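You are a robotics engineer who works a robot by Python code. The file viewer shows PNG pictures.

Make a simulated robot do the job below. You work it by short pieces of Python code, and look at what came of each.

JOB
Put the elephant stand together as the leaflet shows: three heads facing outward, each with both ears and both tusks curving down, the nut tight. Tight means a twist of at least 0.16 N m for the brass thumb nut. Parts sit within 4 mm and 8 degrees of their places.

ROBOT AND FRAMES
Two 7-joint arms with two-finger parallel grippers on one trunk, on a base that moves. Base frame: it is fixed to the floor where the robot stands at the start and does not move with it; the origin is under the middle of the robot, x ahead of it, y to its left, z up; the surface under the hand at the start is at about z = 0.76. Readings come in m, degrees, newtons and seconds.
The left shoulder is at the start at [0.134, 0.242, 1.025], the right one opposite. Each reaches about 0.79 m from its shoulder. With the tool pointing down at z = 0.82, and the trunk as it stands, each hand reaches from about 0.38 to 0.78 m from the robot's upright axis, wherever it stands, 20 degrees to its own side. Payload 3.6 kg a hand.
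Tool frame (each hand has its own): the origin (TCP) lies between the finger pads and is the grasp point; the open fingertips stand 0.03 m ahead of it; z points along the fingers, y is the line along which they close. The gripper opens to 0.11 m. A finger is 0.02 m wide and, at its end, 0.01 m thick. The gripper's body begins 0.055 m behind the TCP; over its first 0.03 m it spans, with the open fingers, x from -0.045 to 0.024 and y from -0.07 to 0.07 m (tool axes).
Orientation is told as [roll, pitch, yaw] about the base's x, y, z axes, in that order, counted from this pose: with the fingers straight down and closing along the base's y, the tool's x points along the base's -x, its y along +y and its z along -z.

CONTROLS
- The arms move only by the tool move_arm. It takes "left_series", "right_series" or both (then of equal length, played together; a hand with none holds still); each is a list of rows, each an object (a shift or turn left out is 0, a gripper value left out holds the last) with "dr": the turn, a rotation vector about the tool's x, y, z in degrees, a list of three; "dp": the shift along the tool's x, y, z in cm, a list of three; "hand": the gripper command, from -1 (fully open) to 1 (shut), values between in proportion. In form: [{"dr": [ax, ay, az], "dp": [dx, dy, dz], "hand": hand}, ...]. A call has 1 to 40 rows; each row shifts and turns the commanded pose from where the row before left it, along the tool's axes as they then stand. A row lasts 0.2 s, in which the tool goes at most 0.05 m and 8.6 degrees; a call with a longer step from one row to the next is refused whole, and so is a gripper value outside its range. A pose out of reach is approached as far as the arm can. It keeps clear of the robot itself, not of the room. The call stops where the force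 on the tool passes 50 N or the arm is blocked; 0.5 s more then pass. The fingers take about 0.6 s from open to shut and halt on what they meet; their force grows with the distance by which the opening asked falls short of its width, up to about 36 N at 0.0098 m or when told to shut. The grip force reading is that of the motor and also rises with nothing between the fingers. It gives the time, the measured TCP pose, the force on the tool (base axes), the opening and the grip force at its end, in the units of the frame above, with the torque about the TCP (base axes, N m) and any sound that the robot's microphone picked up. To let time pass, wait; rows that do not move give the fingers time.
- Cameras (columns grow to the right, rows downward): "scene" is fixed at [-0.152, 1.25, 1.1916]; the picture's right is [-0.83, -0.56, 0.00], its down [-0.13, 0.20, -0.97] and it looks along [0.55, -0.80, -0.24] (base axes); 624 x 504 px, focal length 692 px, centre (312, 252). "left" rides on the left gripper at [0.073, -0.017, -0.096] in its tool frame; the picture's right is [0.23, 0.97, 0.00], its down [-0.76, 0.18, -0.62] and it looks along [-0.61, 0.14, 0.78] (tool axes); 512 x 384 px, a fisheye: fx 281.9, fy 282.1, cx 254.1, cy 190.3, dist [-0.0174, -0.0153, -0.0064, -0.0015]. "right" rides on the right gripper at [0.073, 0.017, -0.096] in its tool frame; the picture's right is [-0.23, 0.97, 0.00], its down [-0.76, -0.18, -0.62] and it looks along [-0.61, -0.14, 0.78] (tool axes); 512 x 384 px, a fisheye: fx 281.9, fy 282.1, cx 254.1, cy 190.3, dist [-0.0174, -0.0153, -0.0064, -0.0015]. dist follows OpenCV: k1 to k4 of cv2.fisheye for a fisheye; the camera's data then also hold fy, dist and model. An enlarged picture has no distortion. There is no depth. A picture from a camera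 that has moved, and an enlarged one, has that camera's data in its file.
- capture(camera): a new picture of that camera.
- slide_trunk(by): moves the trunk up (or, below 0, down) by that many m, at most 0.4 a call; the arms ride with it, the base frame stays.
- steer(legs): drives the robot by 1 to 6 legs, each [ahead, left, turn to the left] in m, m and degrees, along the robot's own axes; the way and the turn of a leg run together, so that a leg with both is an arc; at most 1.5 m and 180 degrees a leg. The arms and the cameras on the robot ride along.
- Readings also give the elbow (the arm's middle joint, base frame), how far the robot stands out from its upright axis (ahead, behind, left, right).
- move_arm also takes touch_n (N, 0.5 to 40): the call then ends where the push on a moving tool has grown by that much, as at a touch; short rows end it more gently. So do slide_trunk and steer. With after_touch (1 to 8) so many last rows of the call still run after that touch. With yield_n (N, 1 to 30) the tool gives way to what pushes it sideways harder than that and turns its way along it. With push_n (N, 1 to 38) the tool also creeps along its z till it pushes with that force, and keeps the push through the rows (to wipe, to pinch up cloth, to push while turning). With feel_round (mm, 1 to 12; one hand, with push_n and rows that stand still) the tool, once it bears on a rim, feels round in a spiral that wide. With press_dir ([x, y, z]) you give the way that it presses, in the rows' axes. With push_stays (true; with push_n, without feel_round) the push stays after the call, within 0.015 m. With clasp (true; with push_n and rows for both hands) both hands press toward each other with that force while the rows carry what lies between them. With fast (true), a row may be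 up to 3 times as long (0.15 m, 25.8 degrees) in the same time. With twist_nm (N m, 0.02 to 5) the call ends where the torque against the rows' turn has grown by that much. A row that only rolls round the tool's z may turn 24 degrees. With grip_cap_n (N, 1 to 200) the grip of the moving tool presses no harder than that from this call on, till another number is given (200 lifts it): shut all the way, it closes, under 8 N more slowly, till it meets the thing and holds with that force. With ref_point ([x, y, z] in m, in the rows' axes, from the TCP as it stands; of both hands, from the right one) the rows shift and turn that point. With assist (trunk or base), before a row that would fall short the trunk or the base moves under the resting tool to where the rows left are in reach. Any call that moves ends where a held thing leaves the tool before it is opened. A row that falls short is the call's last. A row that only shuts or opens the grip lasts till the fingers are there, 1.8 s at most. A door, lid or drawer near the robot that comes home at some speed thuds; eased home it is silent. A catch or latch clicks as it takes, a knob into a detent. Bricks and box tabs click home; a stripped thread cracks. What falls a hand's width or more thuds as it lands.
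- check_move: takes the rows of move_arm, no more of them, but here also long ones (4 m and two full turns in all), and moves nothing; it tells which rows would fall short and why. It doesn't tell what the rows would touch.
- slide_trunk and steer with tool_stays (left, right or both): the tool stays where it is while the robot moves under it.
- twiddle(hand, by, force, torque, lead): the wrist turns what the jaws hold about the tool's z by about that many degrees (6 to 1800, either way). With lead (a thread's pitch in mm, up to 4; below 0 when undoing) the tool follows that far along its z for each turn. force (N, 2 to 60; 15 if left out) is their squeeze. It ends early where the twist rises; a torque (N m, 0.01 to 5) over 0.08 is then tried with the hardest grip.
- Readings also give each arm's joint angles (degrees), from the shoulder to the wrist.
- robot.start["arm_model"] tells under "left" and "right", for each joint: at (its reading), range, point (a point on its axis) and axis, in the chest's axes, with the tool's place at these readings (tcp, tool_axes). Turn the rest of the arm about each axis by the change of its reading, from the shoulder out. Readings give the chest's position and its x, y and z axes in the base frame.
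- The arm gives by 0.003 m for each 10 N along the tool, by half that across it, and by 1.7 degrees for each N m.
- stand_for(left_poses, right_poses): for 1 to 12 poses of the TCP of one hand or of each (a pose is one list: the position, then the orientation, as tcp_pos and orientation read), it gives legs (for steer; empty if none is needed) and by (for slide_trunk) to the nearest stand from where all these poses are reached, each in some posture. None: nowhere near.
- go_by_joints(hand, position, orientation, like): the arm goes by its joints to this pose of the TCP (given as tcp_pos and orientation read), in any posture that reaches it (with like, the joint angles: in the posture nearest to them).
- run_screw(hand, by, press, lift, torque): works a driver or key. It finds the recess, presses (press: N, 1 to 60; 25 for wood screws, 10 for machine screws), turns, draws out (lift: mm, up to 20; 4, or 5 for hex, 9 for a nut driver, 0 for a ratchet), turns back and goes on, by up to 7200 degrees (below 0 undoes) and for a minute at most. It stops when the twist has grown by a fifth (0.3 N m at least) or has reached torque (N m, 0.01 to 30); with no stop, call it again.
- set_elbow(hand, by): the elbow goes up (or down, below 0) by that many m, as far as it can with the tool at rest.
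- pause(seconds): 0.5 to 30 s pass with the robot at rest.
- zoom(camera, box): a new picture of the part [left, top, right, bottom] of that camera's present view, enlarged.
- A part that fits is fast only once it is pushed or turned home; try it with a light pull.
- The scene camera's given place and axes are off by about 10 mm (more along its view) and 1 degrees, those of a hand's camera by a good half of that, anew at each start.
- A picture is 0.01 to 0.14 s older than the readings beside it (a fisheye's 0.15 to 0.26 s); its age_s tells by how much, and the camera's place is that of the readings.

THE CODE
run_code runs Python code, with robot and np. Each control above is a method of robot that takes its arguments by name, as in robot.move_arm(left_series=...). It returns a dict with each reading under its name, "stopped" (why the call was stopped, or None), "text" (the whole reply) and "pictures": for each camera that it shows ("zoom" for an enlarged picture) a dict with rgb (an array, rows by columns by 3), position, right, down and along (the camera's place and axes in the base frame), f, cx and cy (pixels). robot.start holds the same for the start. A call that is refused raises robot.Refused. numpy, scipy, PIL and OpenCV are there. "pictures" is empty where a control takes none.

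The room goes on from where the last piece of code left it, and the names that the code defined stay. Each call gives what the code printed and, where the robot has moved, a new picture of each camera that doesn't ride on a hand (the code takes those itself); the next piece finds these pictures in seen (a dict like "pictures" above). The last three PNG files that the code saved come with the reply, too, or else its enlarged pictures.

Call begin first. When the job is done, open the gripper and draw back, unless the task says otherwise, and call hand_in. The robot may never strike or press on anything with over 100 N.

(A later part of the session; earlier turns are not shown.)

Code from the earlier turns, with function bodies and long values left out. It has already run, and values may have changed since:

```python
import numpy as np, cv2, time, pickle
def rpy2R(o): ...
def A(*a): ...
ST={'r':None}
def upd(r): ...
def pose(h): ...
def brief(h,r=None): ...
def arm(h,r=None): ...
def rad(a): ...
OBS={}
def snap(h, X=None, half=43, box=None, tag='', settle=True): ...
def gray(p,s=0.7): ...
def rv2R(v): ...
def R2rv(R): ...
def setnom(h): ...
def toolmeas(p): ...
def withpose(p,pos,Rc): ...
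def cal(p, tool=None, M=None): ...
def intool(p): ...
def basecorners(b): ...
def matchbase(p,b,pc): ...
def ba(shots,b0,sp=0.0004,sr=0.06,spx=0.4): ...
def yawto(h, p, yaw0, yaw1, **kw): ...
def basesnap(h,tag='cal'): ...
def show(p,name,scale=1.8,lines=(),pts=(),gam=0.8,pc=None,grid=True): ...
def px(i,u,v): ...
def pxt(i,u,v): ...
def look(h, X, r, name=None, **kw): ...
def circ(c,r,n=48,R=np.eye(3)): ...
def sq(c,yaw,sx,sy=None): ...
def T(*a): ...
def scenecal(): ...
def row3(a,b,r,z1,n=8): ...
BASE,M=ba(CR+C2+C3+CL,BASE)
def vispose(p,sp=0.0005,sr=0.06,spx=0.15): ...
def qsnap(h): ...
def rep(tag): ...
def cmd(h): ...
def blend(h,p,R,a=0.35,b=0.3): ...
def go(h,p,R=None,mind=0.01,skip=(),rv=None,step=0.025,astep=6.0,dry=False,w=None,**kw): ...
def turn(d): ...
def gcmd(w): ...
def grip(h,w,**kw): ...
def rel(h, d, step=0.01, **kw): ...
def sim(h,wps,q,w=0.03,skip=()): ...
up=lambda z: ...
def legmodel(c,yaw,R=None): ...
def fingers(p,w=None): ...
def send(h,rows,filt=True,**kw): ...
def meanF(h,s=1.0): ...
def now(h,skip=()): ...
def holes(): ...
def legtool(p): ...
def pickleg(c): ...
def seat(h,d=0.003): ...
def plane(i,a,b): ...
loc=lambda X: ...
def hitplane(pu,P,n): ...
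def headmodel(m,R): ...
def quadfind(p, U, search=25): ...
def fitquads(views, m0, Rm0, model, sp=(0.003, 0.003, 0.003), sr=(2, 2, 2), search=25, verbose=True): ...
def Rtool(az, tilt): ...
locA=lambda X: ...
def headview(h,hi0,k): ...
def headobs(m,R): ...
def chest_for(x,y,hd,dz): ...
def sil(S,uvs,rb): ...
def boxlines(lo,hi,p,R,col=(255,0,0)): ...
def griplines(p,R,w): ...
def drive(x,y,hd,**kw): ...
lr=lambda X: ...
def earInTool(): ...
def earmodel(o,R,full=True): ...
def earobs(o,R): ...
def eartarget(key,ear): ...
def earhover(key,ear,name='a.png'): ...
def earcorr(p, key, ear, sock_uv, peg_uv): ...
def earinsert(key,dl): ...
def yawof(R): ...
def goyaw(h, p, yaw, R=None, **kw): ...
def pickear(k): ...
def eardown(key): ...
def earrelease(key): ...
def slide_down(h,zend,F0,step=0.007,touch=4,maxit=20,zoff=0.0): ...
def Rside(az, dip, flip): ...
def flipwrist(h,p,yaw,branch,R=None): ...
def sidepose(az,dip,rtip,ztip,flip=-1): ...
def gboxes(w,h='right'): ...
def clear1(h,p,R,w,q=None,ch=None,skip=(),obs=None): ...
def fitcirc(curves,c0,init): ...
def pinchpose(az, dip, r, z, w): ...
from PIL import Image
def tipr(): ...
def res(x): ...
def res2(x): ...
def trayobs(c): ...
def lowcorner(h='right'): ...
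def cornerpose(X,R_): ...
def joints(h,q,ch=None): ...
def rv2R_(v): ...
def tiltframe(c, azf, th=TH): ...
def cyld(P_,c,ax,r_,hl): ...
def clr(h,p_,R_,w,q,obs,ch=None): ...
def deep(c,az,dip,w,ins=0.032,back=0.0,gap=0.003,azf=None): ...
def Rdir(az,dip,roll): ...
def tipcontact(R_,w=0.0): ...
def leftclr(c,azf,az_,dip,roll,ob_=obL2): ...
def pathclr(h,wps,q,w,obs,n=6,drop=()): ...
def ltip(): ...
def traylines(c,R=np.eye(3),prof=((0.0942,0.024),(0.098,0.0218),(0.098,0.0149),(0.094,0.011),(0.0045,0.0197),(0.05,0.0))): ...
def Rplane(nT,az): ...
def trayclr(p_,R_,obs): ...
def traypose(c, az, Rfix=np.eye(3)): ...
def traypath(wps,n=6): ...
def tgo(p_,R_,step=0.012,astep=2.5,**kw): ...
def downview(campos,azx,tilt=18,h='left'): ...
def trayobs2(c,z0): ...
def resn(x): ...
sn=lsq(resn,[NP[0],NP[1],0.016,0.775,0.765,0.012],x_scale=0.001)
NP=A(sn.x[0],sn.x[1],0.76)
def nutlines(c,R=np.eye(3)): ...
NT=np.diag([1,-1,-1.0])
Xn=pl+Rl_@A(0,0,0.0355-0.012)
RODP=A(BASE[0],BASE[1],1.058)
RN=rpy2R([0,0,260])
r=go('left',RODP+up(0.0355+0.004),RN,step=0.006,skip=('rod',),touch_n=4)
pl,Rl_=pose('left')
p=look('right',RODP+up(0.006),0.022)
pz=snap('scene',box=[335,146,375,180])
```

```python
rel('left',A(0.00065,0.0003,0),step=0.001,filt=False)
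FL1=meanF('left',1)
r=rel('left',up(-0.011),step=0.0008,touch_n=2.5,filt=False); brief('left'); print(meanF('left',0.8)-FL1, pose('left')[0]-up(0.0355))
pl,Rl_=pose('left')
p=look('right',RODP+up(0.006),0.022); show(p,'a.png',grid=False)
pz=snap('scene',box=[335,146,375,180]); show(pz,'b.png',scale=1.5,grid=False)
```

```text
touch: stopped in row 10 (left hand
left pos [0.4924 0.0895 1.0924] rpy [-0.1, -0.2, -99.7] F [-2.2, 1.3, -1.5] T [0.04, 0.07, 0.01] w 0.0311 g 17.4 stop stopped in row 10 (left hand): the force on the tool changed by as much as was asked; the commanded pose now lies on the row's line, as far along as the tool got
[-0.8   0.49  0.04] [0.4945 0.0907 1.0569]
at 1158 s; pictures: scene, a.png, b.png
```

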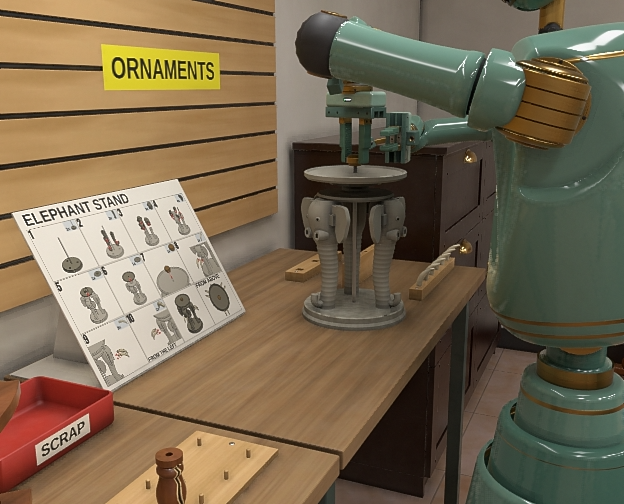

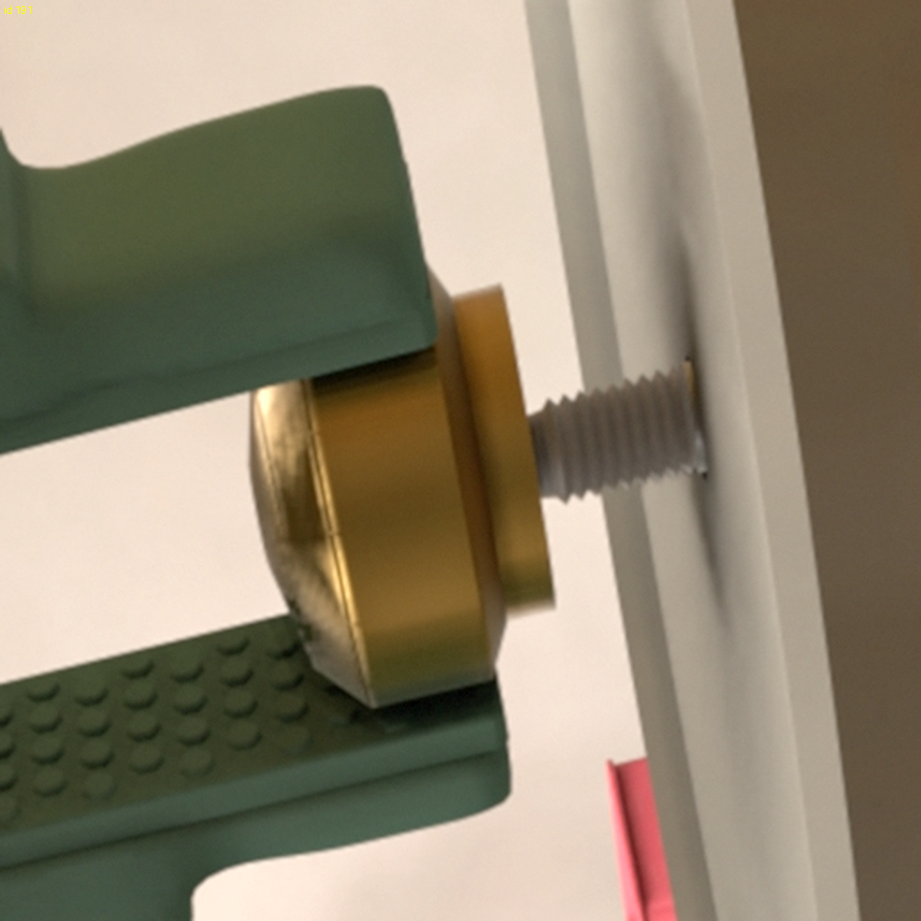

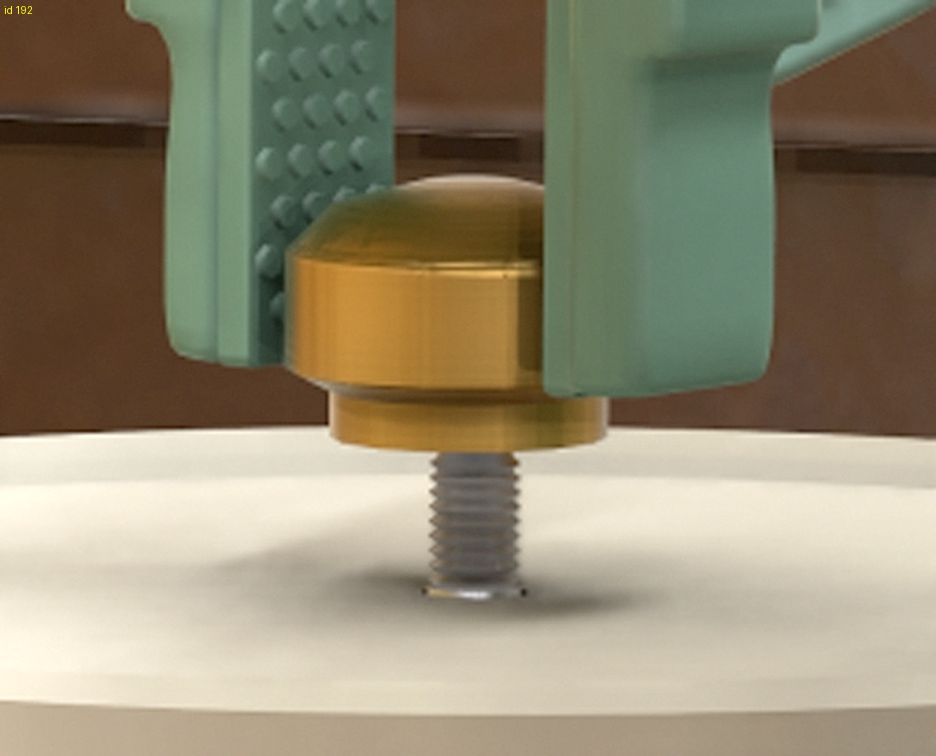

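```python
rel('left',A(-0.0005,0.0,0),step=0.001,filt=False); print(meanF('left',0.8)-FL1)
for i in range(3):
    r=rel('left',up(-0.001),step=0.0005,touch_n=4,filt=False); f=meanF('left',0.8)-FL1; print(f, pose('left')[0]-up(0.0355))
    if f[2]>2.5: break
p=look('right',RODP+up(0.006),0.022); show(p,'a.png',grid=False)
pz=snap('scene',box=[335,146,375,180]); show(pz,'b.png',scale=1.5,grid=False)
```

```text
[-0.09  0.04  0.78]
[-0.51  0.17  0.02] [0.4926 0.0907 1.0544]
[0.31 0.16 0.16] [0.4935 0.0909 1.0561]
[ 0.05 -0.12  0.11] [0.493  0.0901 1.056 ]
at 1164 s; pictures: scene, a.png, b.png
```

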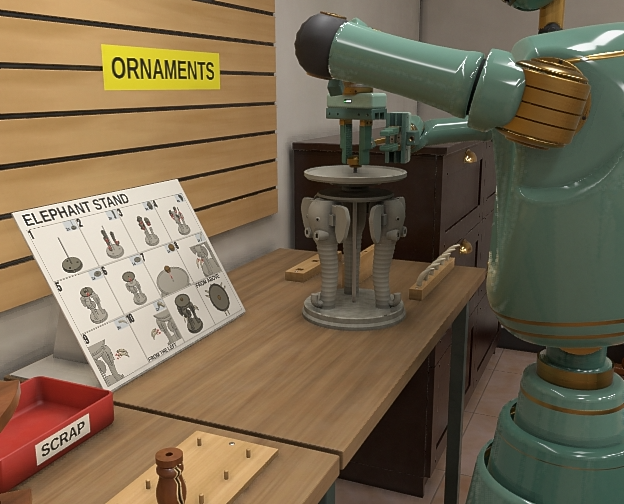

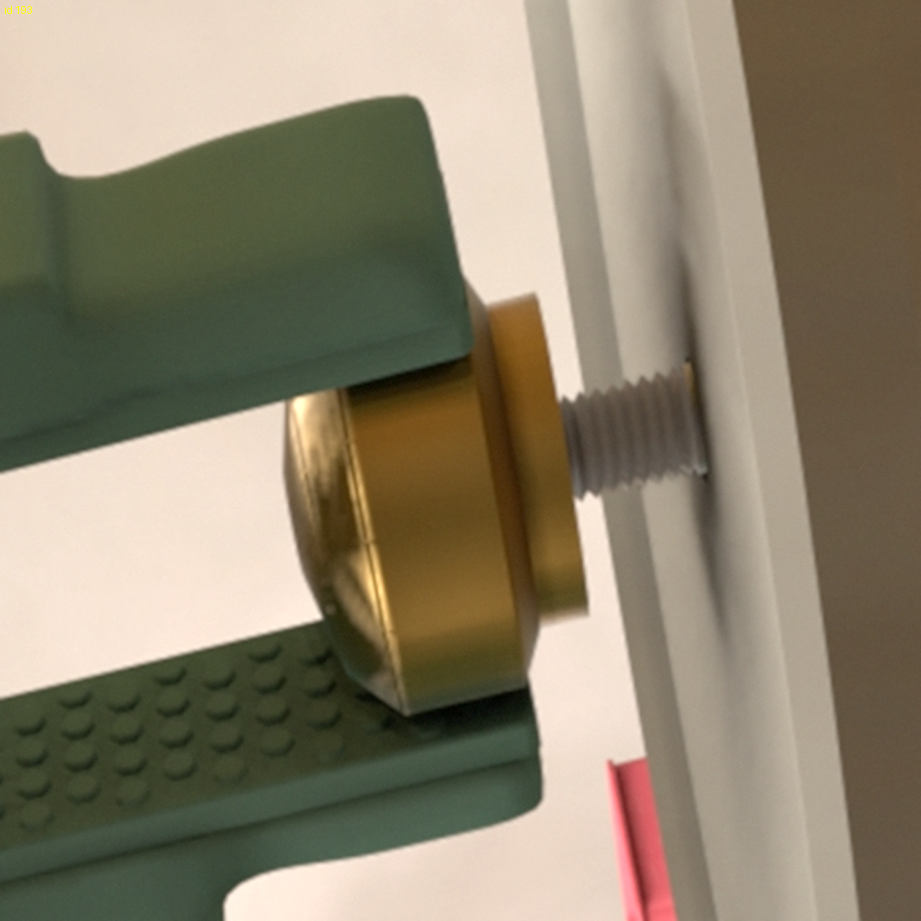

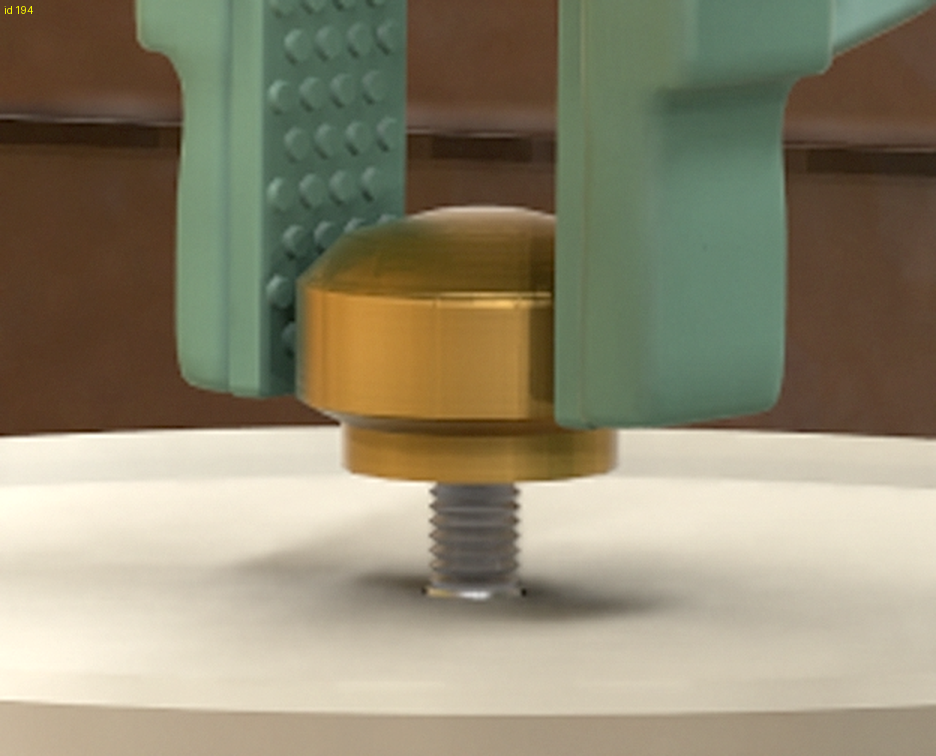

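```python
for i in range(5):
    r=rel('left',up(-0.001),step=0.0005,touch_n=4,filt=False); f=meanF('left',0.8)-FL1; print(f, pose('left')[0]-up(0.0355))
    if f[2]>2.5: break
pz=snap('scene',box=[335,146,375,180]); show(pz,'b.png',scale=1.5,grid=False)
```

```text
[0.06 0.21 0.01] [0.4926 0.0896 1.0534]
[-0.26  0.97  0.65] [0.4931 0.0903 1.0515]
[-0.16  0.96 -0.06] [0.4918 0.0909 1.0512]
[ 1.25  0.43 -1.6 ] [0.4918 0.0914 1.05  ]
[ 2.63 -0.31  2.01] [0.4918 0.0914 1.05  ]
at 1172 s; pictures: scene, b.png
```

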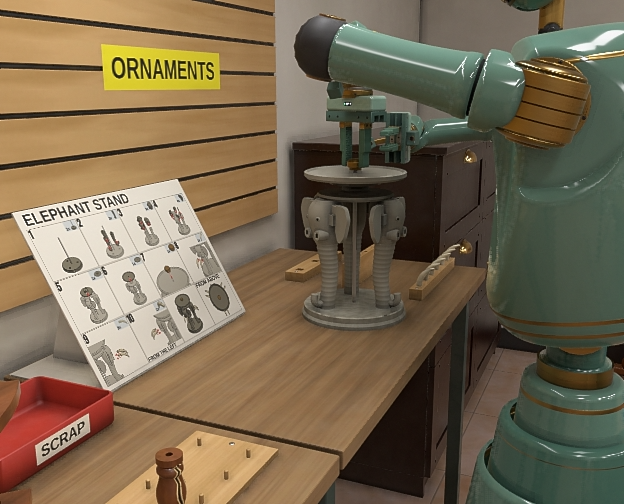

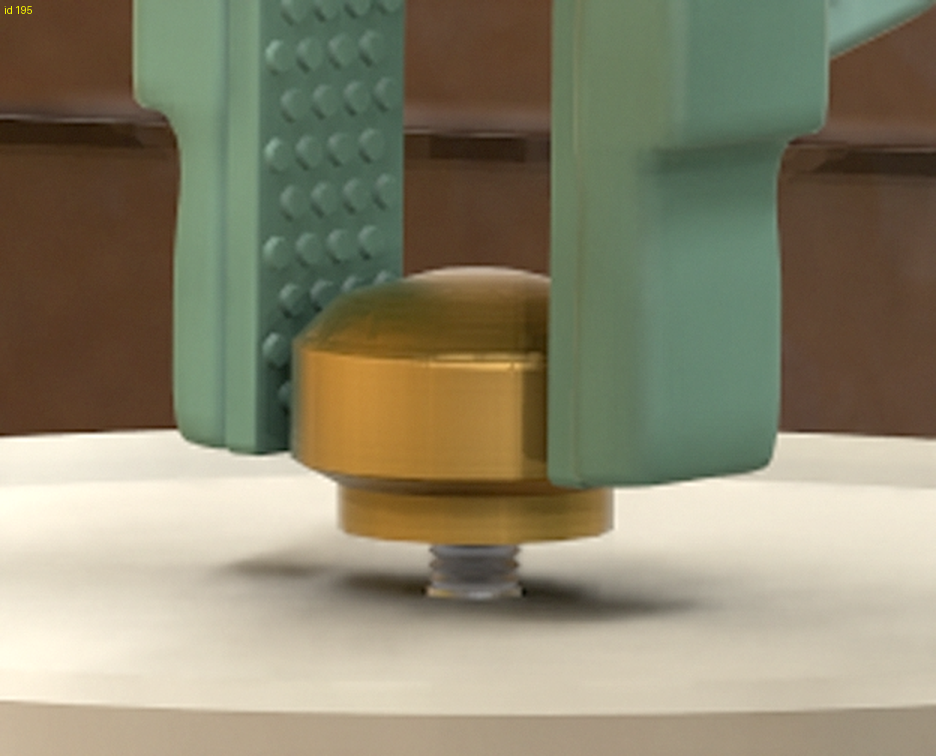

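```python
rel('left',A(0.0004,0,0),step=0.001,filt=False); print(meanF('left',0.8)-FL1)
for i in range(2):
    rows=[{'dr':[0,0,10],'dp':[0,0,0.125*10/360]} for _ in range(9)]
    r=robot.move_arm(left_series=rows,twist_nm=0.15); upd(r); brief('left'); print(meanF('left',0.8)-FL1, pose('left')[0]-up(0.0355))
pz=snap('scene',box=[335,146,375,180]); show(pz,'b.png',scale=1.5,grid=False)
p=look('right',RODP+up(0.0),0.022); show(p,'a.png',grid=False)
```

```text
[ 3.07 -0.71  2.62]
left pos [0.4922 0.091  1.0852] rpy [-0.1, -0.1, 169.7] F [-1.1, 0.3, 1.7] T [0.03, 0.0, 0.02] w 0.0311 g 17.7 stop None
[-1.12 -0.04  1.9 ] [0.4922 0.091  1.0497]
left pos [0.4921 0.089  1.0845] rpy [0.2, 0.1, 79.7] F [-2.1, -4.0, -1.9] T [-0.02, -0.03, 0.03] w 0.0311 g 17.7 stop None
[-1.75 -3.69 -1.31] [0.4921 0.089  1.049 ]
at 1180 s; pictures: scene, b.png, a.png
```

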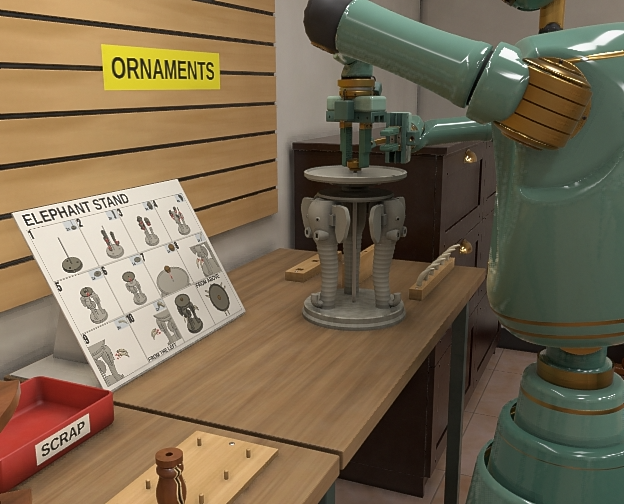

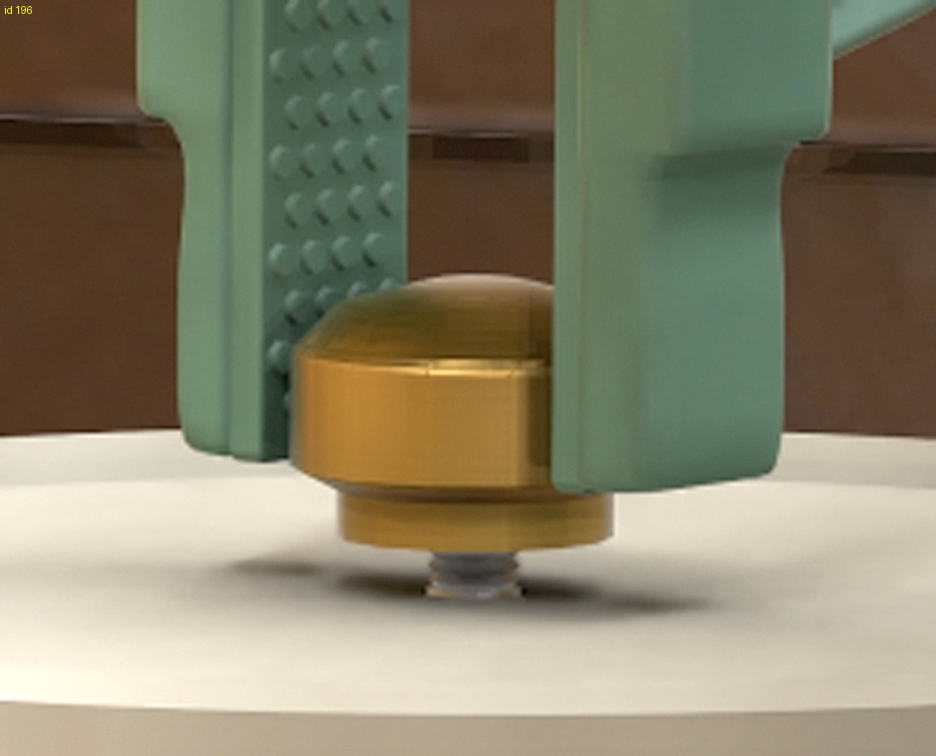

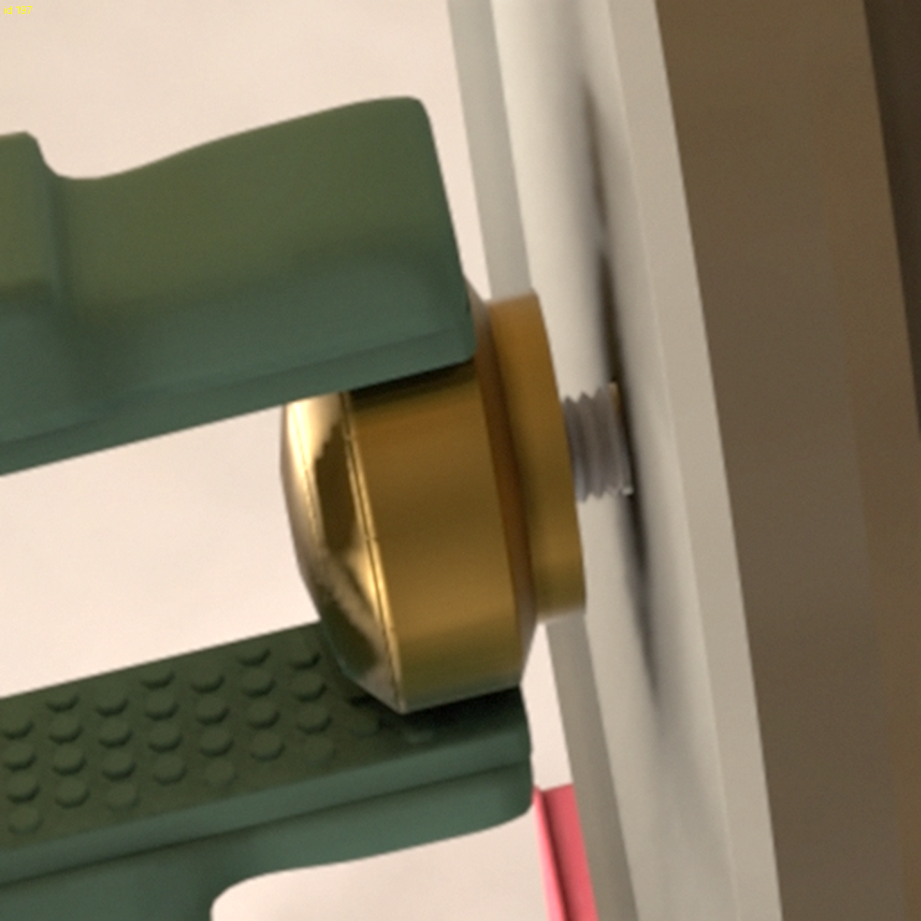

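```python
grip('left',0.039); 
rows=[{'dr':[0,0,-15]} for _ in range(6)]; r=robot.move_arm(left_series=rows); upd(r); brief('left')
pl,Rl_=pose('left'); p=look('left',pl+Rl_@A(0,0,0.0235),0.024); show(p,'a.png',pc=intool(p),lines=nutlines(A(0,0,0.0355),NT))
```

```text
left pos [0.4927 0.0907 1.0835] rpy [-0.1, 0.0, 170.2] F [0.0, -0.1, -0.4] T [0.02, 0.0, 0.01] w 0.0392 g 0.0 stop None
at 1184 s; pictures: scene, a.png
```

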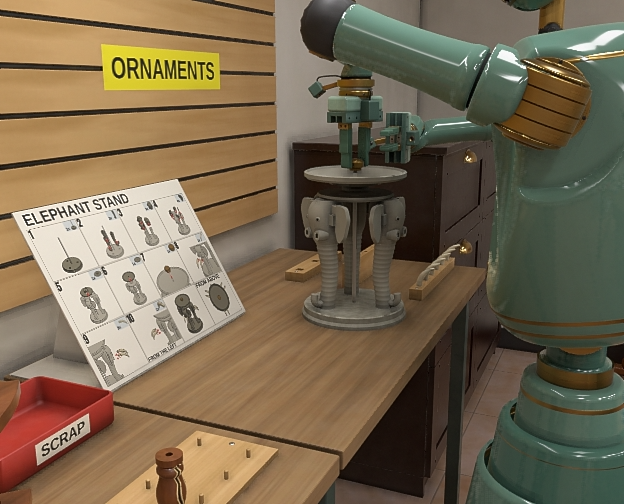

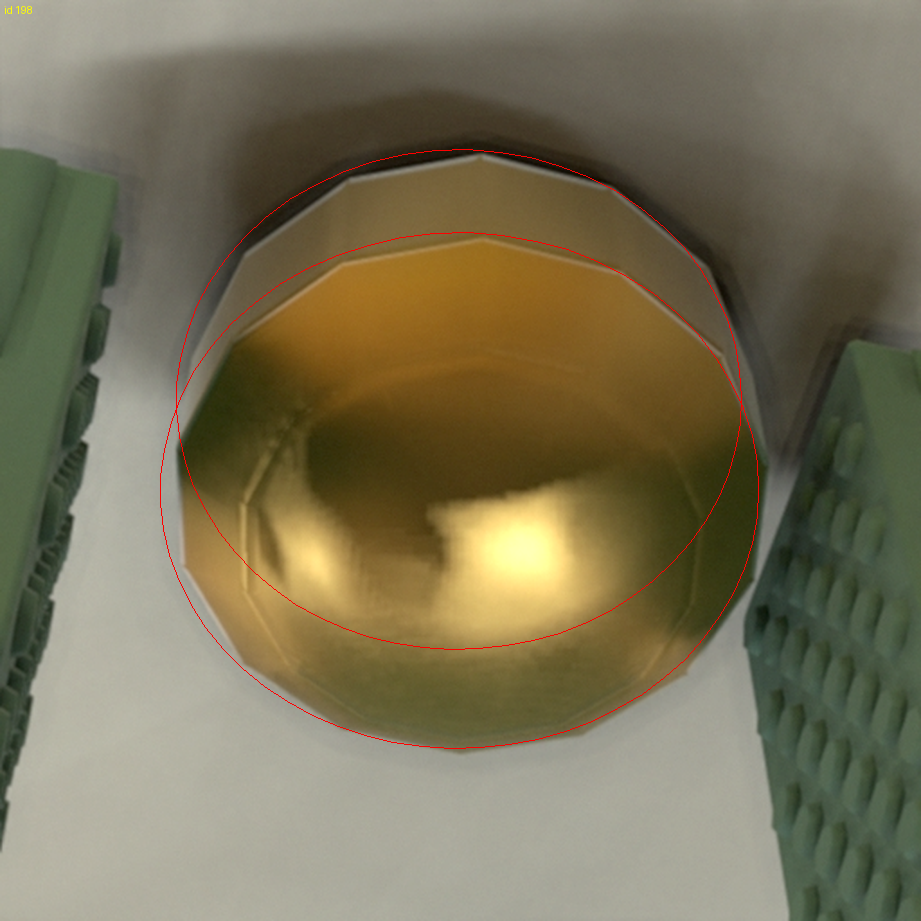

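```python
r=robot.move_arm(left_series=[{'dp':[0.02,0.11,0]},{}]); upd(r); brief('left')
pl,Rl_=pose('left'); p=look('left',pl+Rl_@A(0,0,0.0235),0.024); show(p,'a.png',pc=intool(p),lines=nutlines(A(0,0,0.0355),NT))
```

```text
left pos [0.4939 0.0896 1.0842] rpy [-0.1, 0.0, 169.9] F [0.3, -1.1, 0.7] T [-0.02, -0.01, 0.01] w 0.0392 g 0.1 stop None
at 1185 s; pictures: scene, a.png
```

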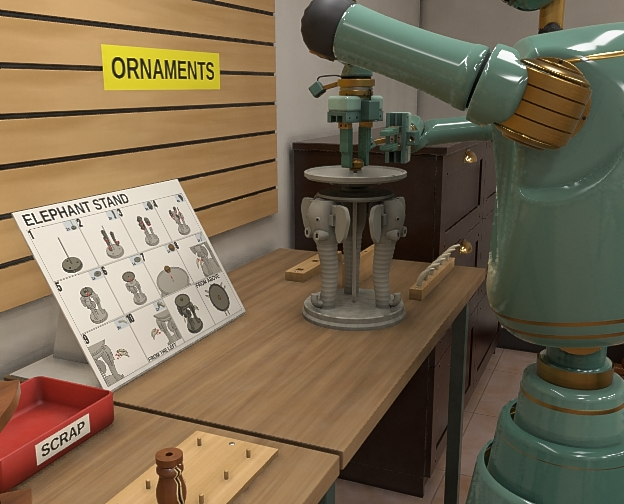

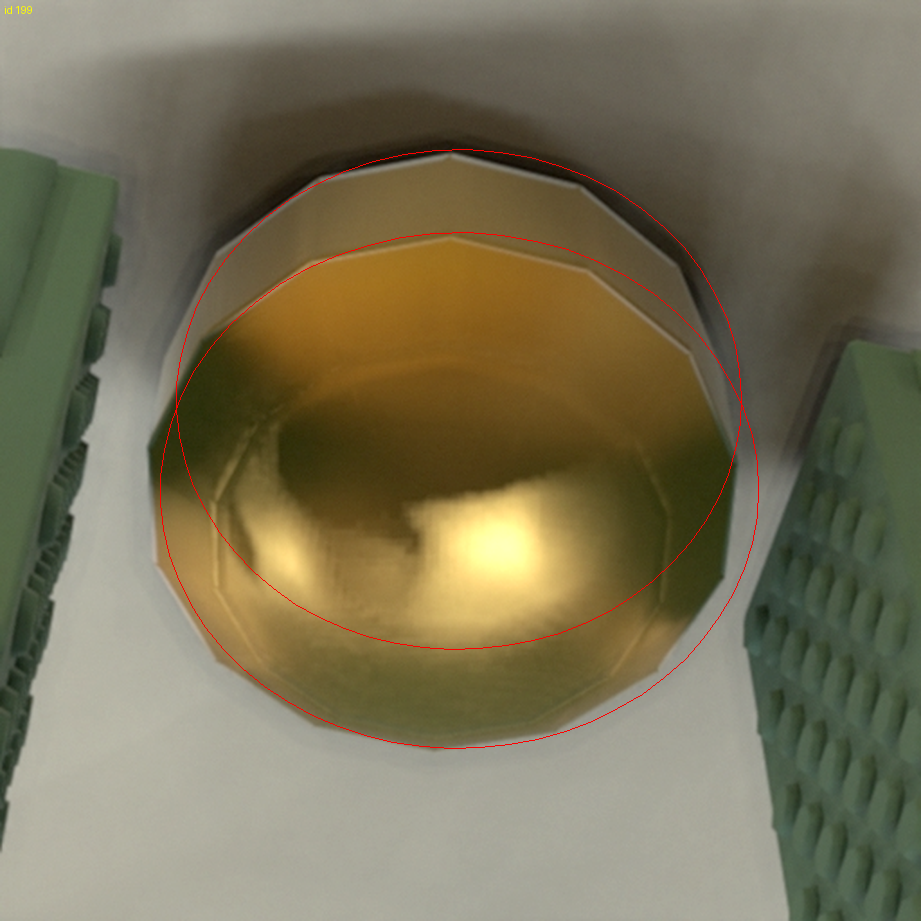

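```python
r=robot.twiddle(hand='left',by=360,force=12,lead=1.25); upd(r); print(r['text'][:900])
pl,Rl_=pose('left'); p=look('left',pl+Rl_@A(0,0,0.0235),0.024); show(p,'a.png',pc=intool(p),lines=nutlines(A(0,0,0.0355),NT))
pz=snap('scene',box=[335,146,375,180]); show(pz,'b.png',scale=1.5,grid=False)
```

```text
clock: 1202.6
left_tcp_pos: [0.4929, 0.0892, 1.0845]
left_orientation: [0.0, 0.1, -10.5]
left_wrist_force: [1.2, 2.1, -0.1]
left_mean force: [0.2, 0.36, -0.27]
left_wrist_torque: [0.02, 0.0, -0.01]
left_gripper_width: 0.0484
left_grasp_force: 0.1
left_joint angles: [124.3, 2.0, -102.2, 89.8, -92.8, 95.8, -148.4]
left_elbow: [0.3717, 0.3516, 1.3102]
right_tcp_pos: [0.5205, -0.1042, 1.0922]
right_orientation: [-90.0, 0.1, -170.0]
right_wrist_force: [0.1, 0.0, 1.4]
right_mean force: [-0.13, -0.05, -0.19]
right_wrist_torque: [-0.03, 0.0, 0.02]
right_gripper_width: 0.02
right_grasp_force: 0.1
right_joint angles: [40.0, 78.7, -40.8, 109.3, -29.7, 72.9, -26.2]
right_elbow: [0.3076, -0.4466, 1.1234]
trunk travel left (down, up): [-0.297, 0.466]
robot x, y, heading: [0.0721, 0.0626, 11.6]
stands out: [0.507, 0.328, 0.301, 0.613]
chest position: [0.1223, 0.071, 1.1831]
chest axes: [[0.9681, 0.2004
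at 1204 s; pictures: scene, a.png, b.png
```

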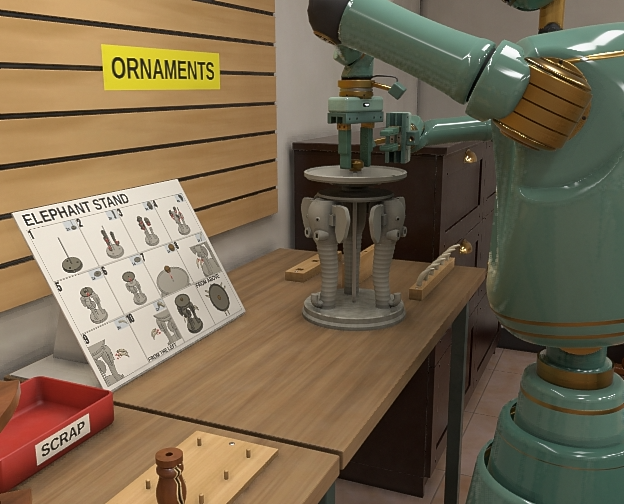

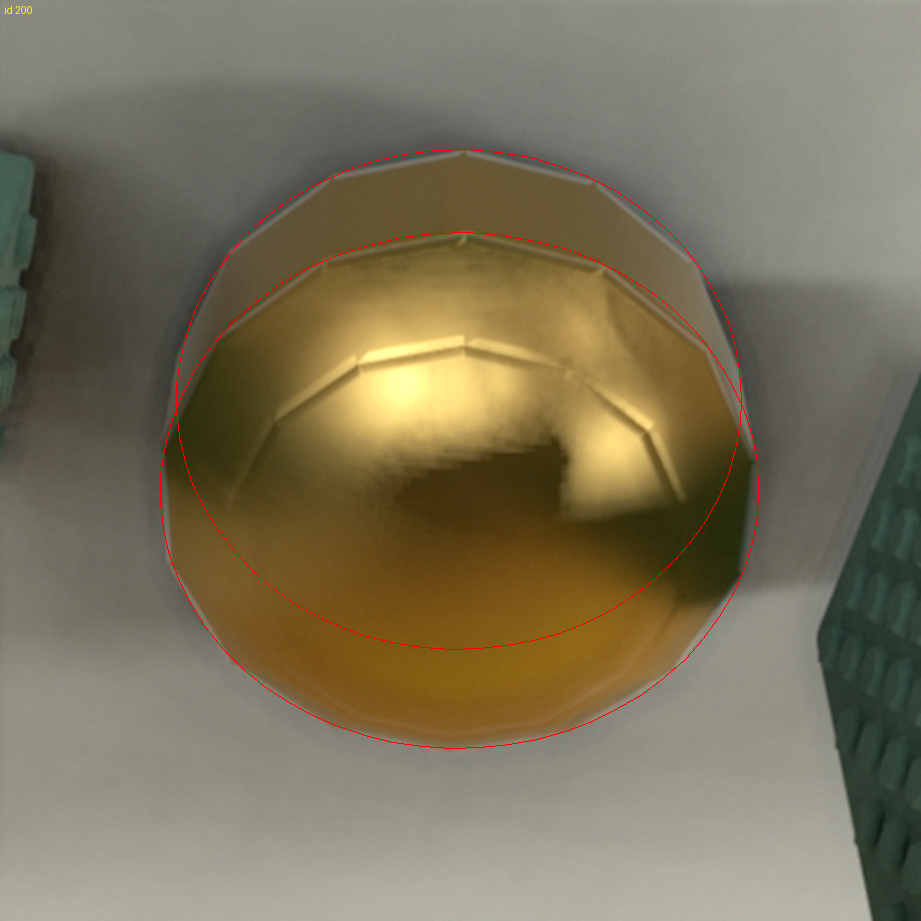

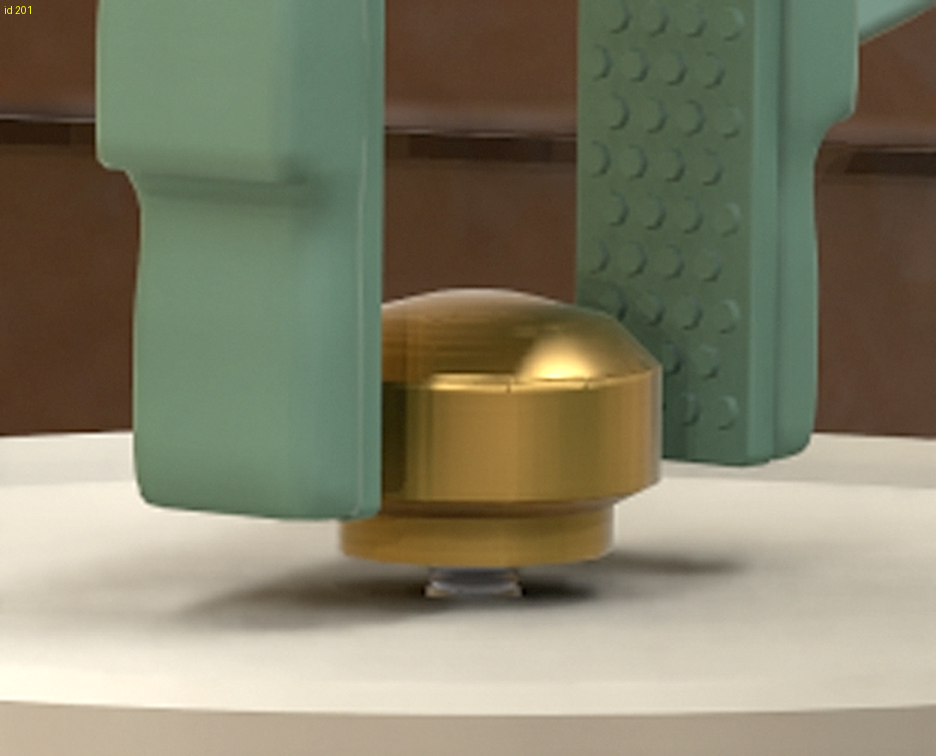

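```python
r=robot.twiddle(hand='left',by=1150,force=12,lead=1.25); upd(r); brief('left')
print({k:v for k,v in r.items() if k not in ST['r'].keys() or k=='stopped'}); print(r['text'][-500:])
pl,Rl_=pose('left'); p=look('left',pl+Rl_@A(0,0,0.0235),0.024); show(p,'a.png',pc=intool(p),lines=nutlines(A(0,0,0.0355),NT))
pz=snap('scene',box=[335,146,375,180]); show(pz,'b.png',scale=1.5,grid=False)
```

```text
left pos [0.4909 0.0907 1.0807] rpy [0.0, 0.2, -11.4] F [0.3, 0.4, -0.2] T [-0.01, -0.01, 0.0] w 0.0484 g 0.1 stop None
{'stopped': None}
.08, 0.22]
right_wrist_torque: [0.02, 0.03, 0.0]
right_gripper_width: 0.02
right_grasp_force: 0.1
right_joint angles: [40.0, 78.7, -40.8, 109.3, -29.7, 72.9, -26.2]
right_elbow: [0.3076, -0.4466, 1.1234]
trunk travel left (down, up): [-0.297, 0.466]
robot x, y, heading: [0.0721, 0.0626, 11.6]
stands out: [0.507, 0.328, 0.301, 0.613]
chest position: [0.1223, 0.071, 1.1831]
chest axes: [[0.9681, 0.2004, -0.1504], [-0.2027, 0.9792, 0.0002], [0.1473, 0.0303, 0.9886]]
fingers rolled: 900.0
strokes: 6
at 1264 s; pictures: scene, a.png, b.png
```

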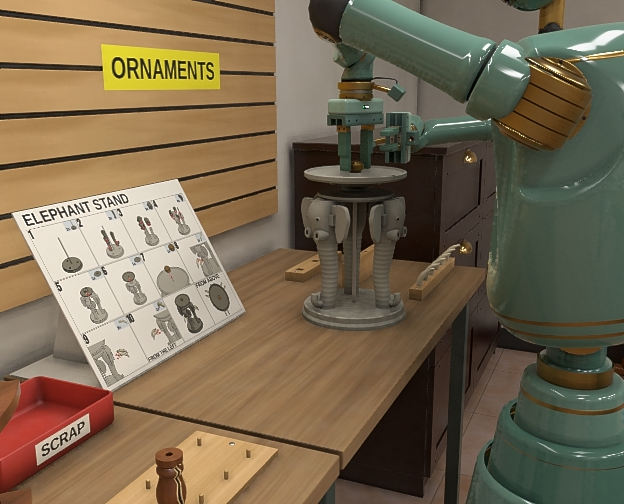

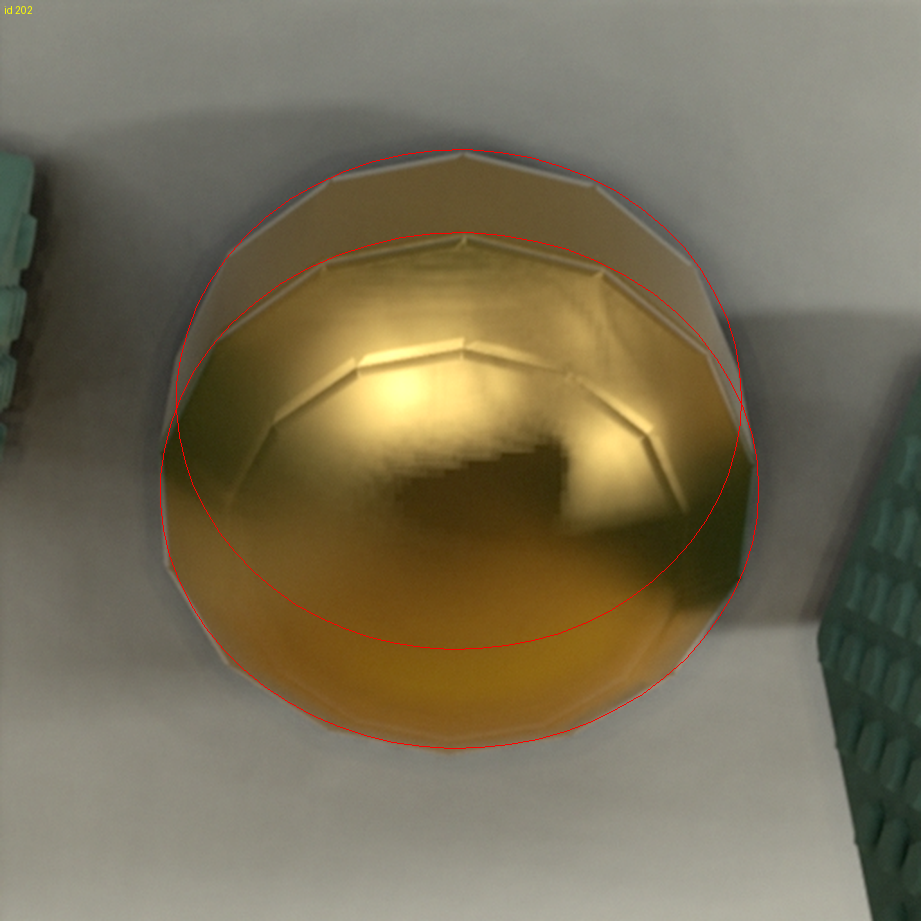

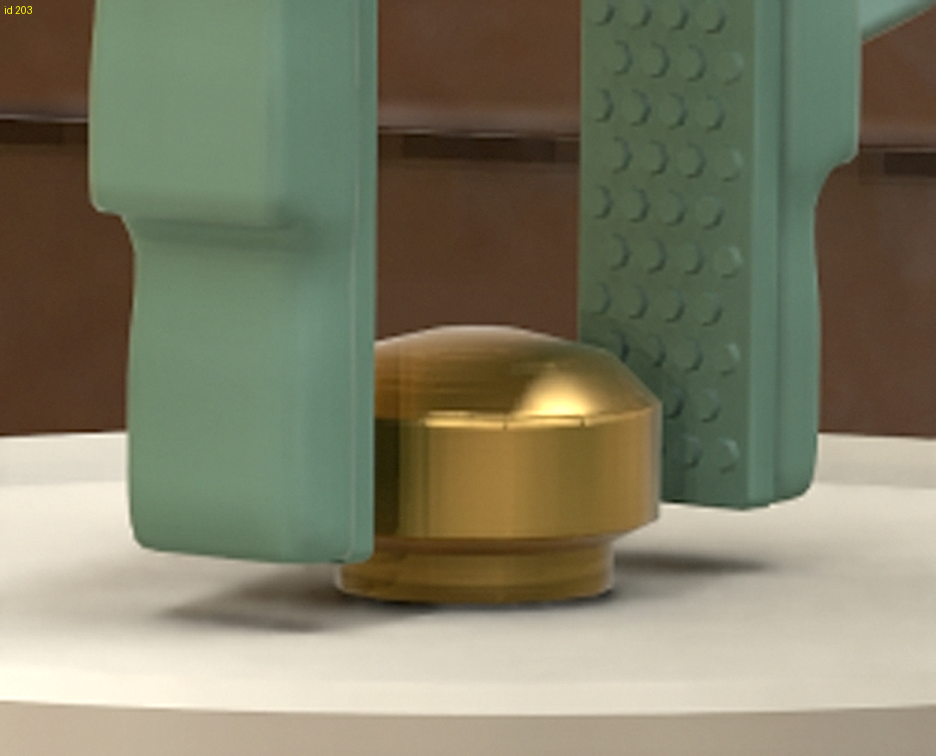

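```python
ref=snap('scene',box=[296,185,420,335])
rows=[{'dr':[0,0,-20]} for _ in range(9)]; r=robot.move_arm(left_series=rows); upd(r); brief('left')
pl,Rl_=pose('left'); p=look('left',pl+Rl_@A(0,0,0.0235),0.024); show(p,'a.png',pc=intool(p),lines=nutlines(A(0,0,0.0355),NT))
def meanT(h,n=6):
    o=[]
    for i in range(n):
        r=robot.pause(seconds=0.5); upd(r); o.append(r[h+'_wrist_torque'])
    return np.mean(o,0).round(3),np.std(o,0).round(3)
T0=meanT('left'); print(T0)
```

```text
left pos [0.4925 0.0897 1.0798] rpy [0.1, 0.3, 169.0] F [-0.5, 0.4, 0.2] T [0.02, -0.01, -0.02] w 0.0484 g 0.1 stop None
(array([-0.008,  0.007, -0.003]), array([0.012, 0.021, 0.007]))
at 1270 s; pictures: scene, a.png
```

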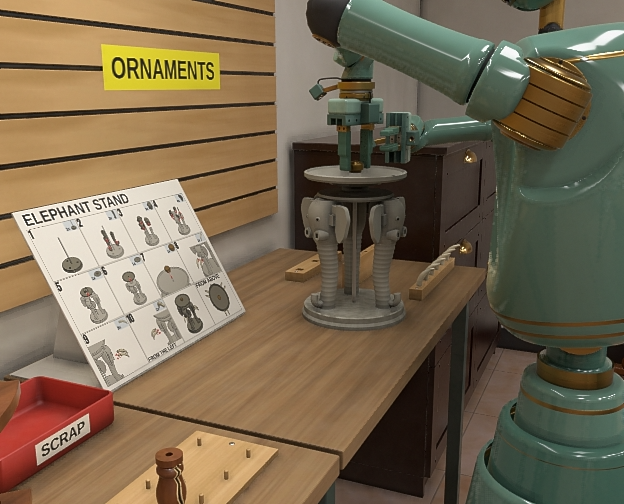

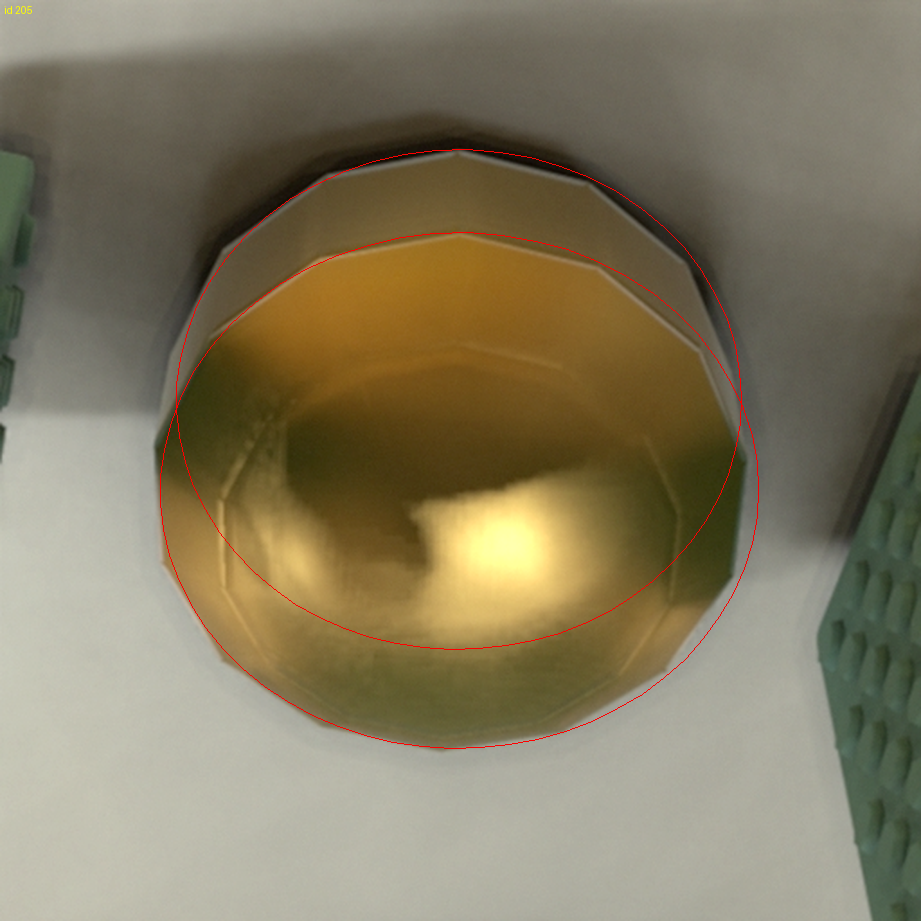

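```python
grip('left',0.036,grip_cap_n=200)
r=robot.move_arm(left_series=[{'hand':gcmd(0.030)},{'hand':1.0},{},{}]); upd(r); brief('left')
tot=0
for i in range(10):
    rows=[{'dr':[0,0,3],'dp':[0,0,0.125*3/360]} for _ in range(6)]
    r=robot.move_arm(left_series=rows,twist_nm=0.1); upd(r); tot+=18
    tq=meanT('left',2)[0]; print(ST['r']['left_orientation'][2],r['stopped'] is not None,tq,ST['r']['left_mean force'],r.get('sound'))
    if tq[2]>0.07 or r['stopped']: break
```

```text
left pos [0.493  0.0905 1.0794] rpy [0.2, 0.2, 168.7] F [2.2, -1.8, 0.6] T [0.0, -0.06, 0.03] w 0.0307 g 35.5 stop None
150.6 False [-0.015 -0.03  -0.015] [1.96, -0.79, 0.55] None
132.6 False [-0.035 -0.035  0.   ] [-0.11, -2.32, -0.18] None
114.5 False [-0.005 -0.03  -0.01 ] [0.03, -2.51, -0.14] None
97.1 False [-0.02 -0.04 -0.01] [0.3, -2.46, 0.79] None
78.8 False [-0.045  0.025 -0.025] [1.16, -5.29, -0.18] None
60.8 False [-0.06   0.12   0.015] [-2.72, -1.62, -0.29] None
42.8 False [ 0.015 -0.02   0.   ] [-2.41, 0.25, -0.04] None
24.9 False [-0.015  0.01   0.03 ] [-3.23, 0.2, 0.13] None
10.6 True [-0.045  0.03  -0.06 ] [-2.0, 0.23, 1.04] None
at 1295 s; pictures: scene
```

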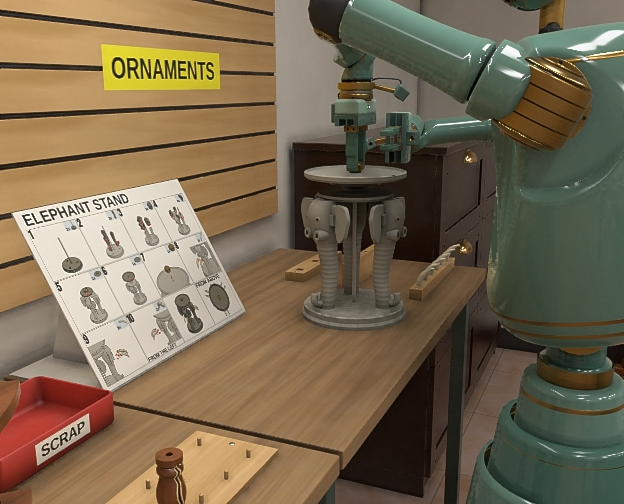

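```python
print(r['stopped'])
grip('left',0.042)
rows=[{'dr':[0,0,-20]} for _ in range(8)]; r=robot.move_arm(left_series=rows); upd(r); brief('left')
pl,Rl_=pose('left'); p=look('left',pl+Rl_@A(0,0,0.0235),0.024); show(p,'a.png',pc=intool(p),lines=nutlines(A(0,0,0.0355),NT))
grip('left',0.036)
r=robot.move_arm(left_series=[{'hand':gcmd(0.030)},{'hand':1.0},{},{}]); upd(r); brief('left')
for i in range(12):
    rows=[{'dr':[0,0,1]} for _ in range(4)]
    r=robot.move_arm(left_series=rows,twist_nm=0.3); upd(r); t1=r['left_wrist_torque'][2]
    tq=meanT('left',4)[0]; print(ST['r']['left_orientation'][2],r['stopped'] is not None,t1,tq,ST['r']['left_mean force'],r.get('sound'))
    if tq[2]>0.21 or r['stopped']: break
pz=snap('scene',box=[296,185,420,335])
d=np.abs(pz['rgb'].astype(int)-ref['rgb'].astype(int)).max(2); Image.fromarray(np.clip(d*5,0,255).astype(np.uint8)).save('b.png')
```

```text
stopped in row 6 (left hand): the torque grew by the amount asked; the commanded pose is now the measured one
left pos [0.4913 0.0909 1.0784] rpy [0.0, -0.3, 170.7] F [-0.3, -0.3, -0.9] T [-0.03, -0.01, 0.0] w 0.0418 g 0.2 stop None
left pos [0.4925 0.091  1.0784] rpy [0.3, -0.1, 170.7] F [1.3, 1.3, 1.8] T [0.16, -0.08, 0.07] w 0.0308 g 35.3 stop None
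167.0 False 0.18 [-0.05  0.02  0.05] [1.18, 1.87, 1.44] None
163.0 False 0.15 [-0.008  0.008  0.098] [0.79, 2.58, 1.67] None
158.9 False 0.15 [-0.01  -0.002  0.145] [1.03, 2.63, 1.52] None
154.9 False 0.21 [ 0.018 -0.015  0.153] [0.88, 2.58, 1.97] None
151.1 False 0.23 [-0.088  0.05   0.15 ] [1.24, 2.36, 1.73] None
147.2 False 0.24 [-0.028  0.028  0.168] [0.73, 2.04, 1.6] None
142.9 False 0.24 [-0.028 -0.017  0.168] [0.98, 2.28, 1.29] None
138.9 False 0.27 [-0.018  0.028  0.155] [0.78, 2.73, -0.14] None
135.1 False 0.28 [-0.062  0.125  0.252] [2.88, 3.54, 0.03] None
at 1329 s; pictures: scene, a.png, b.png
```

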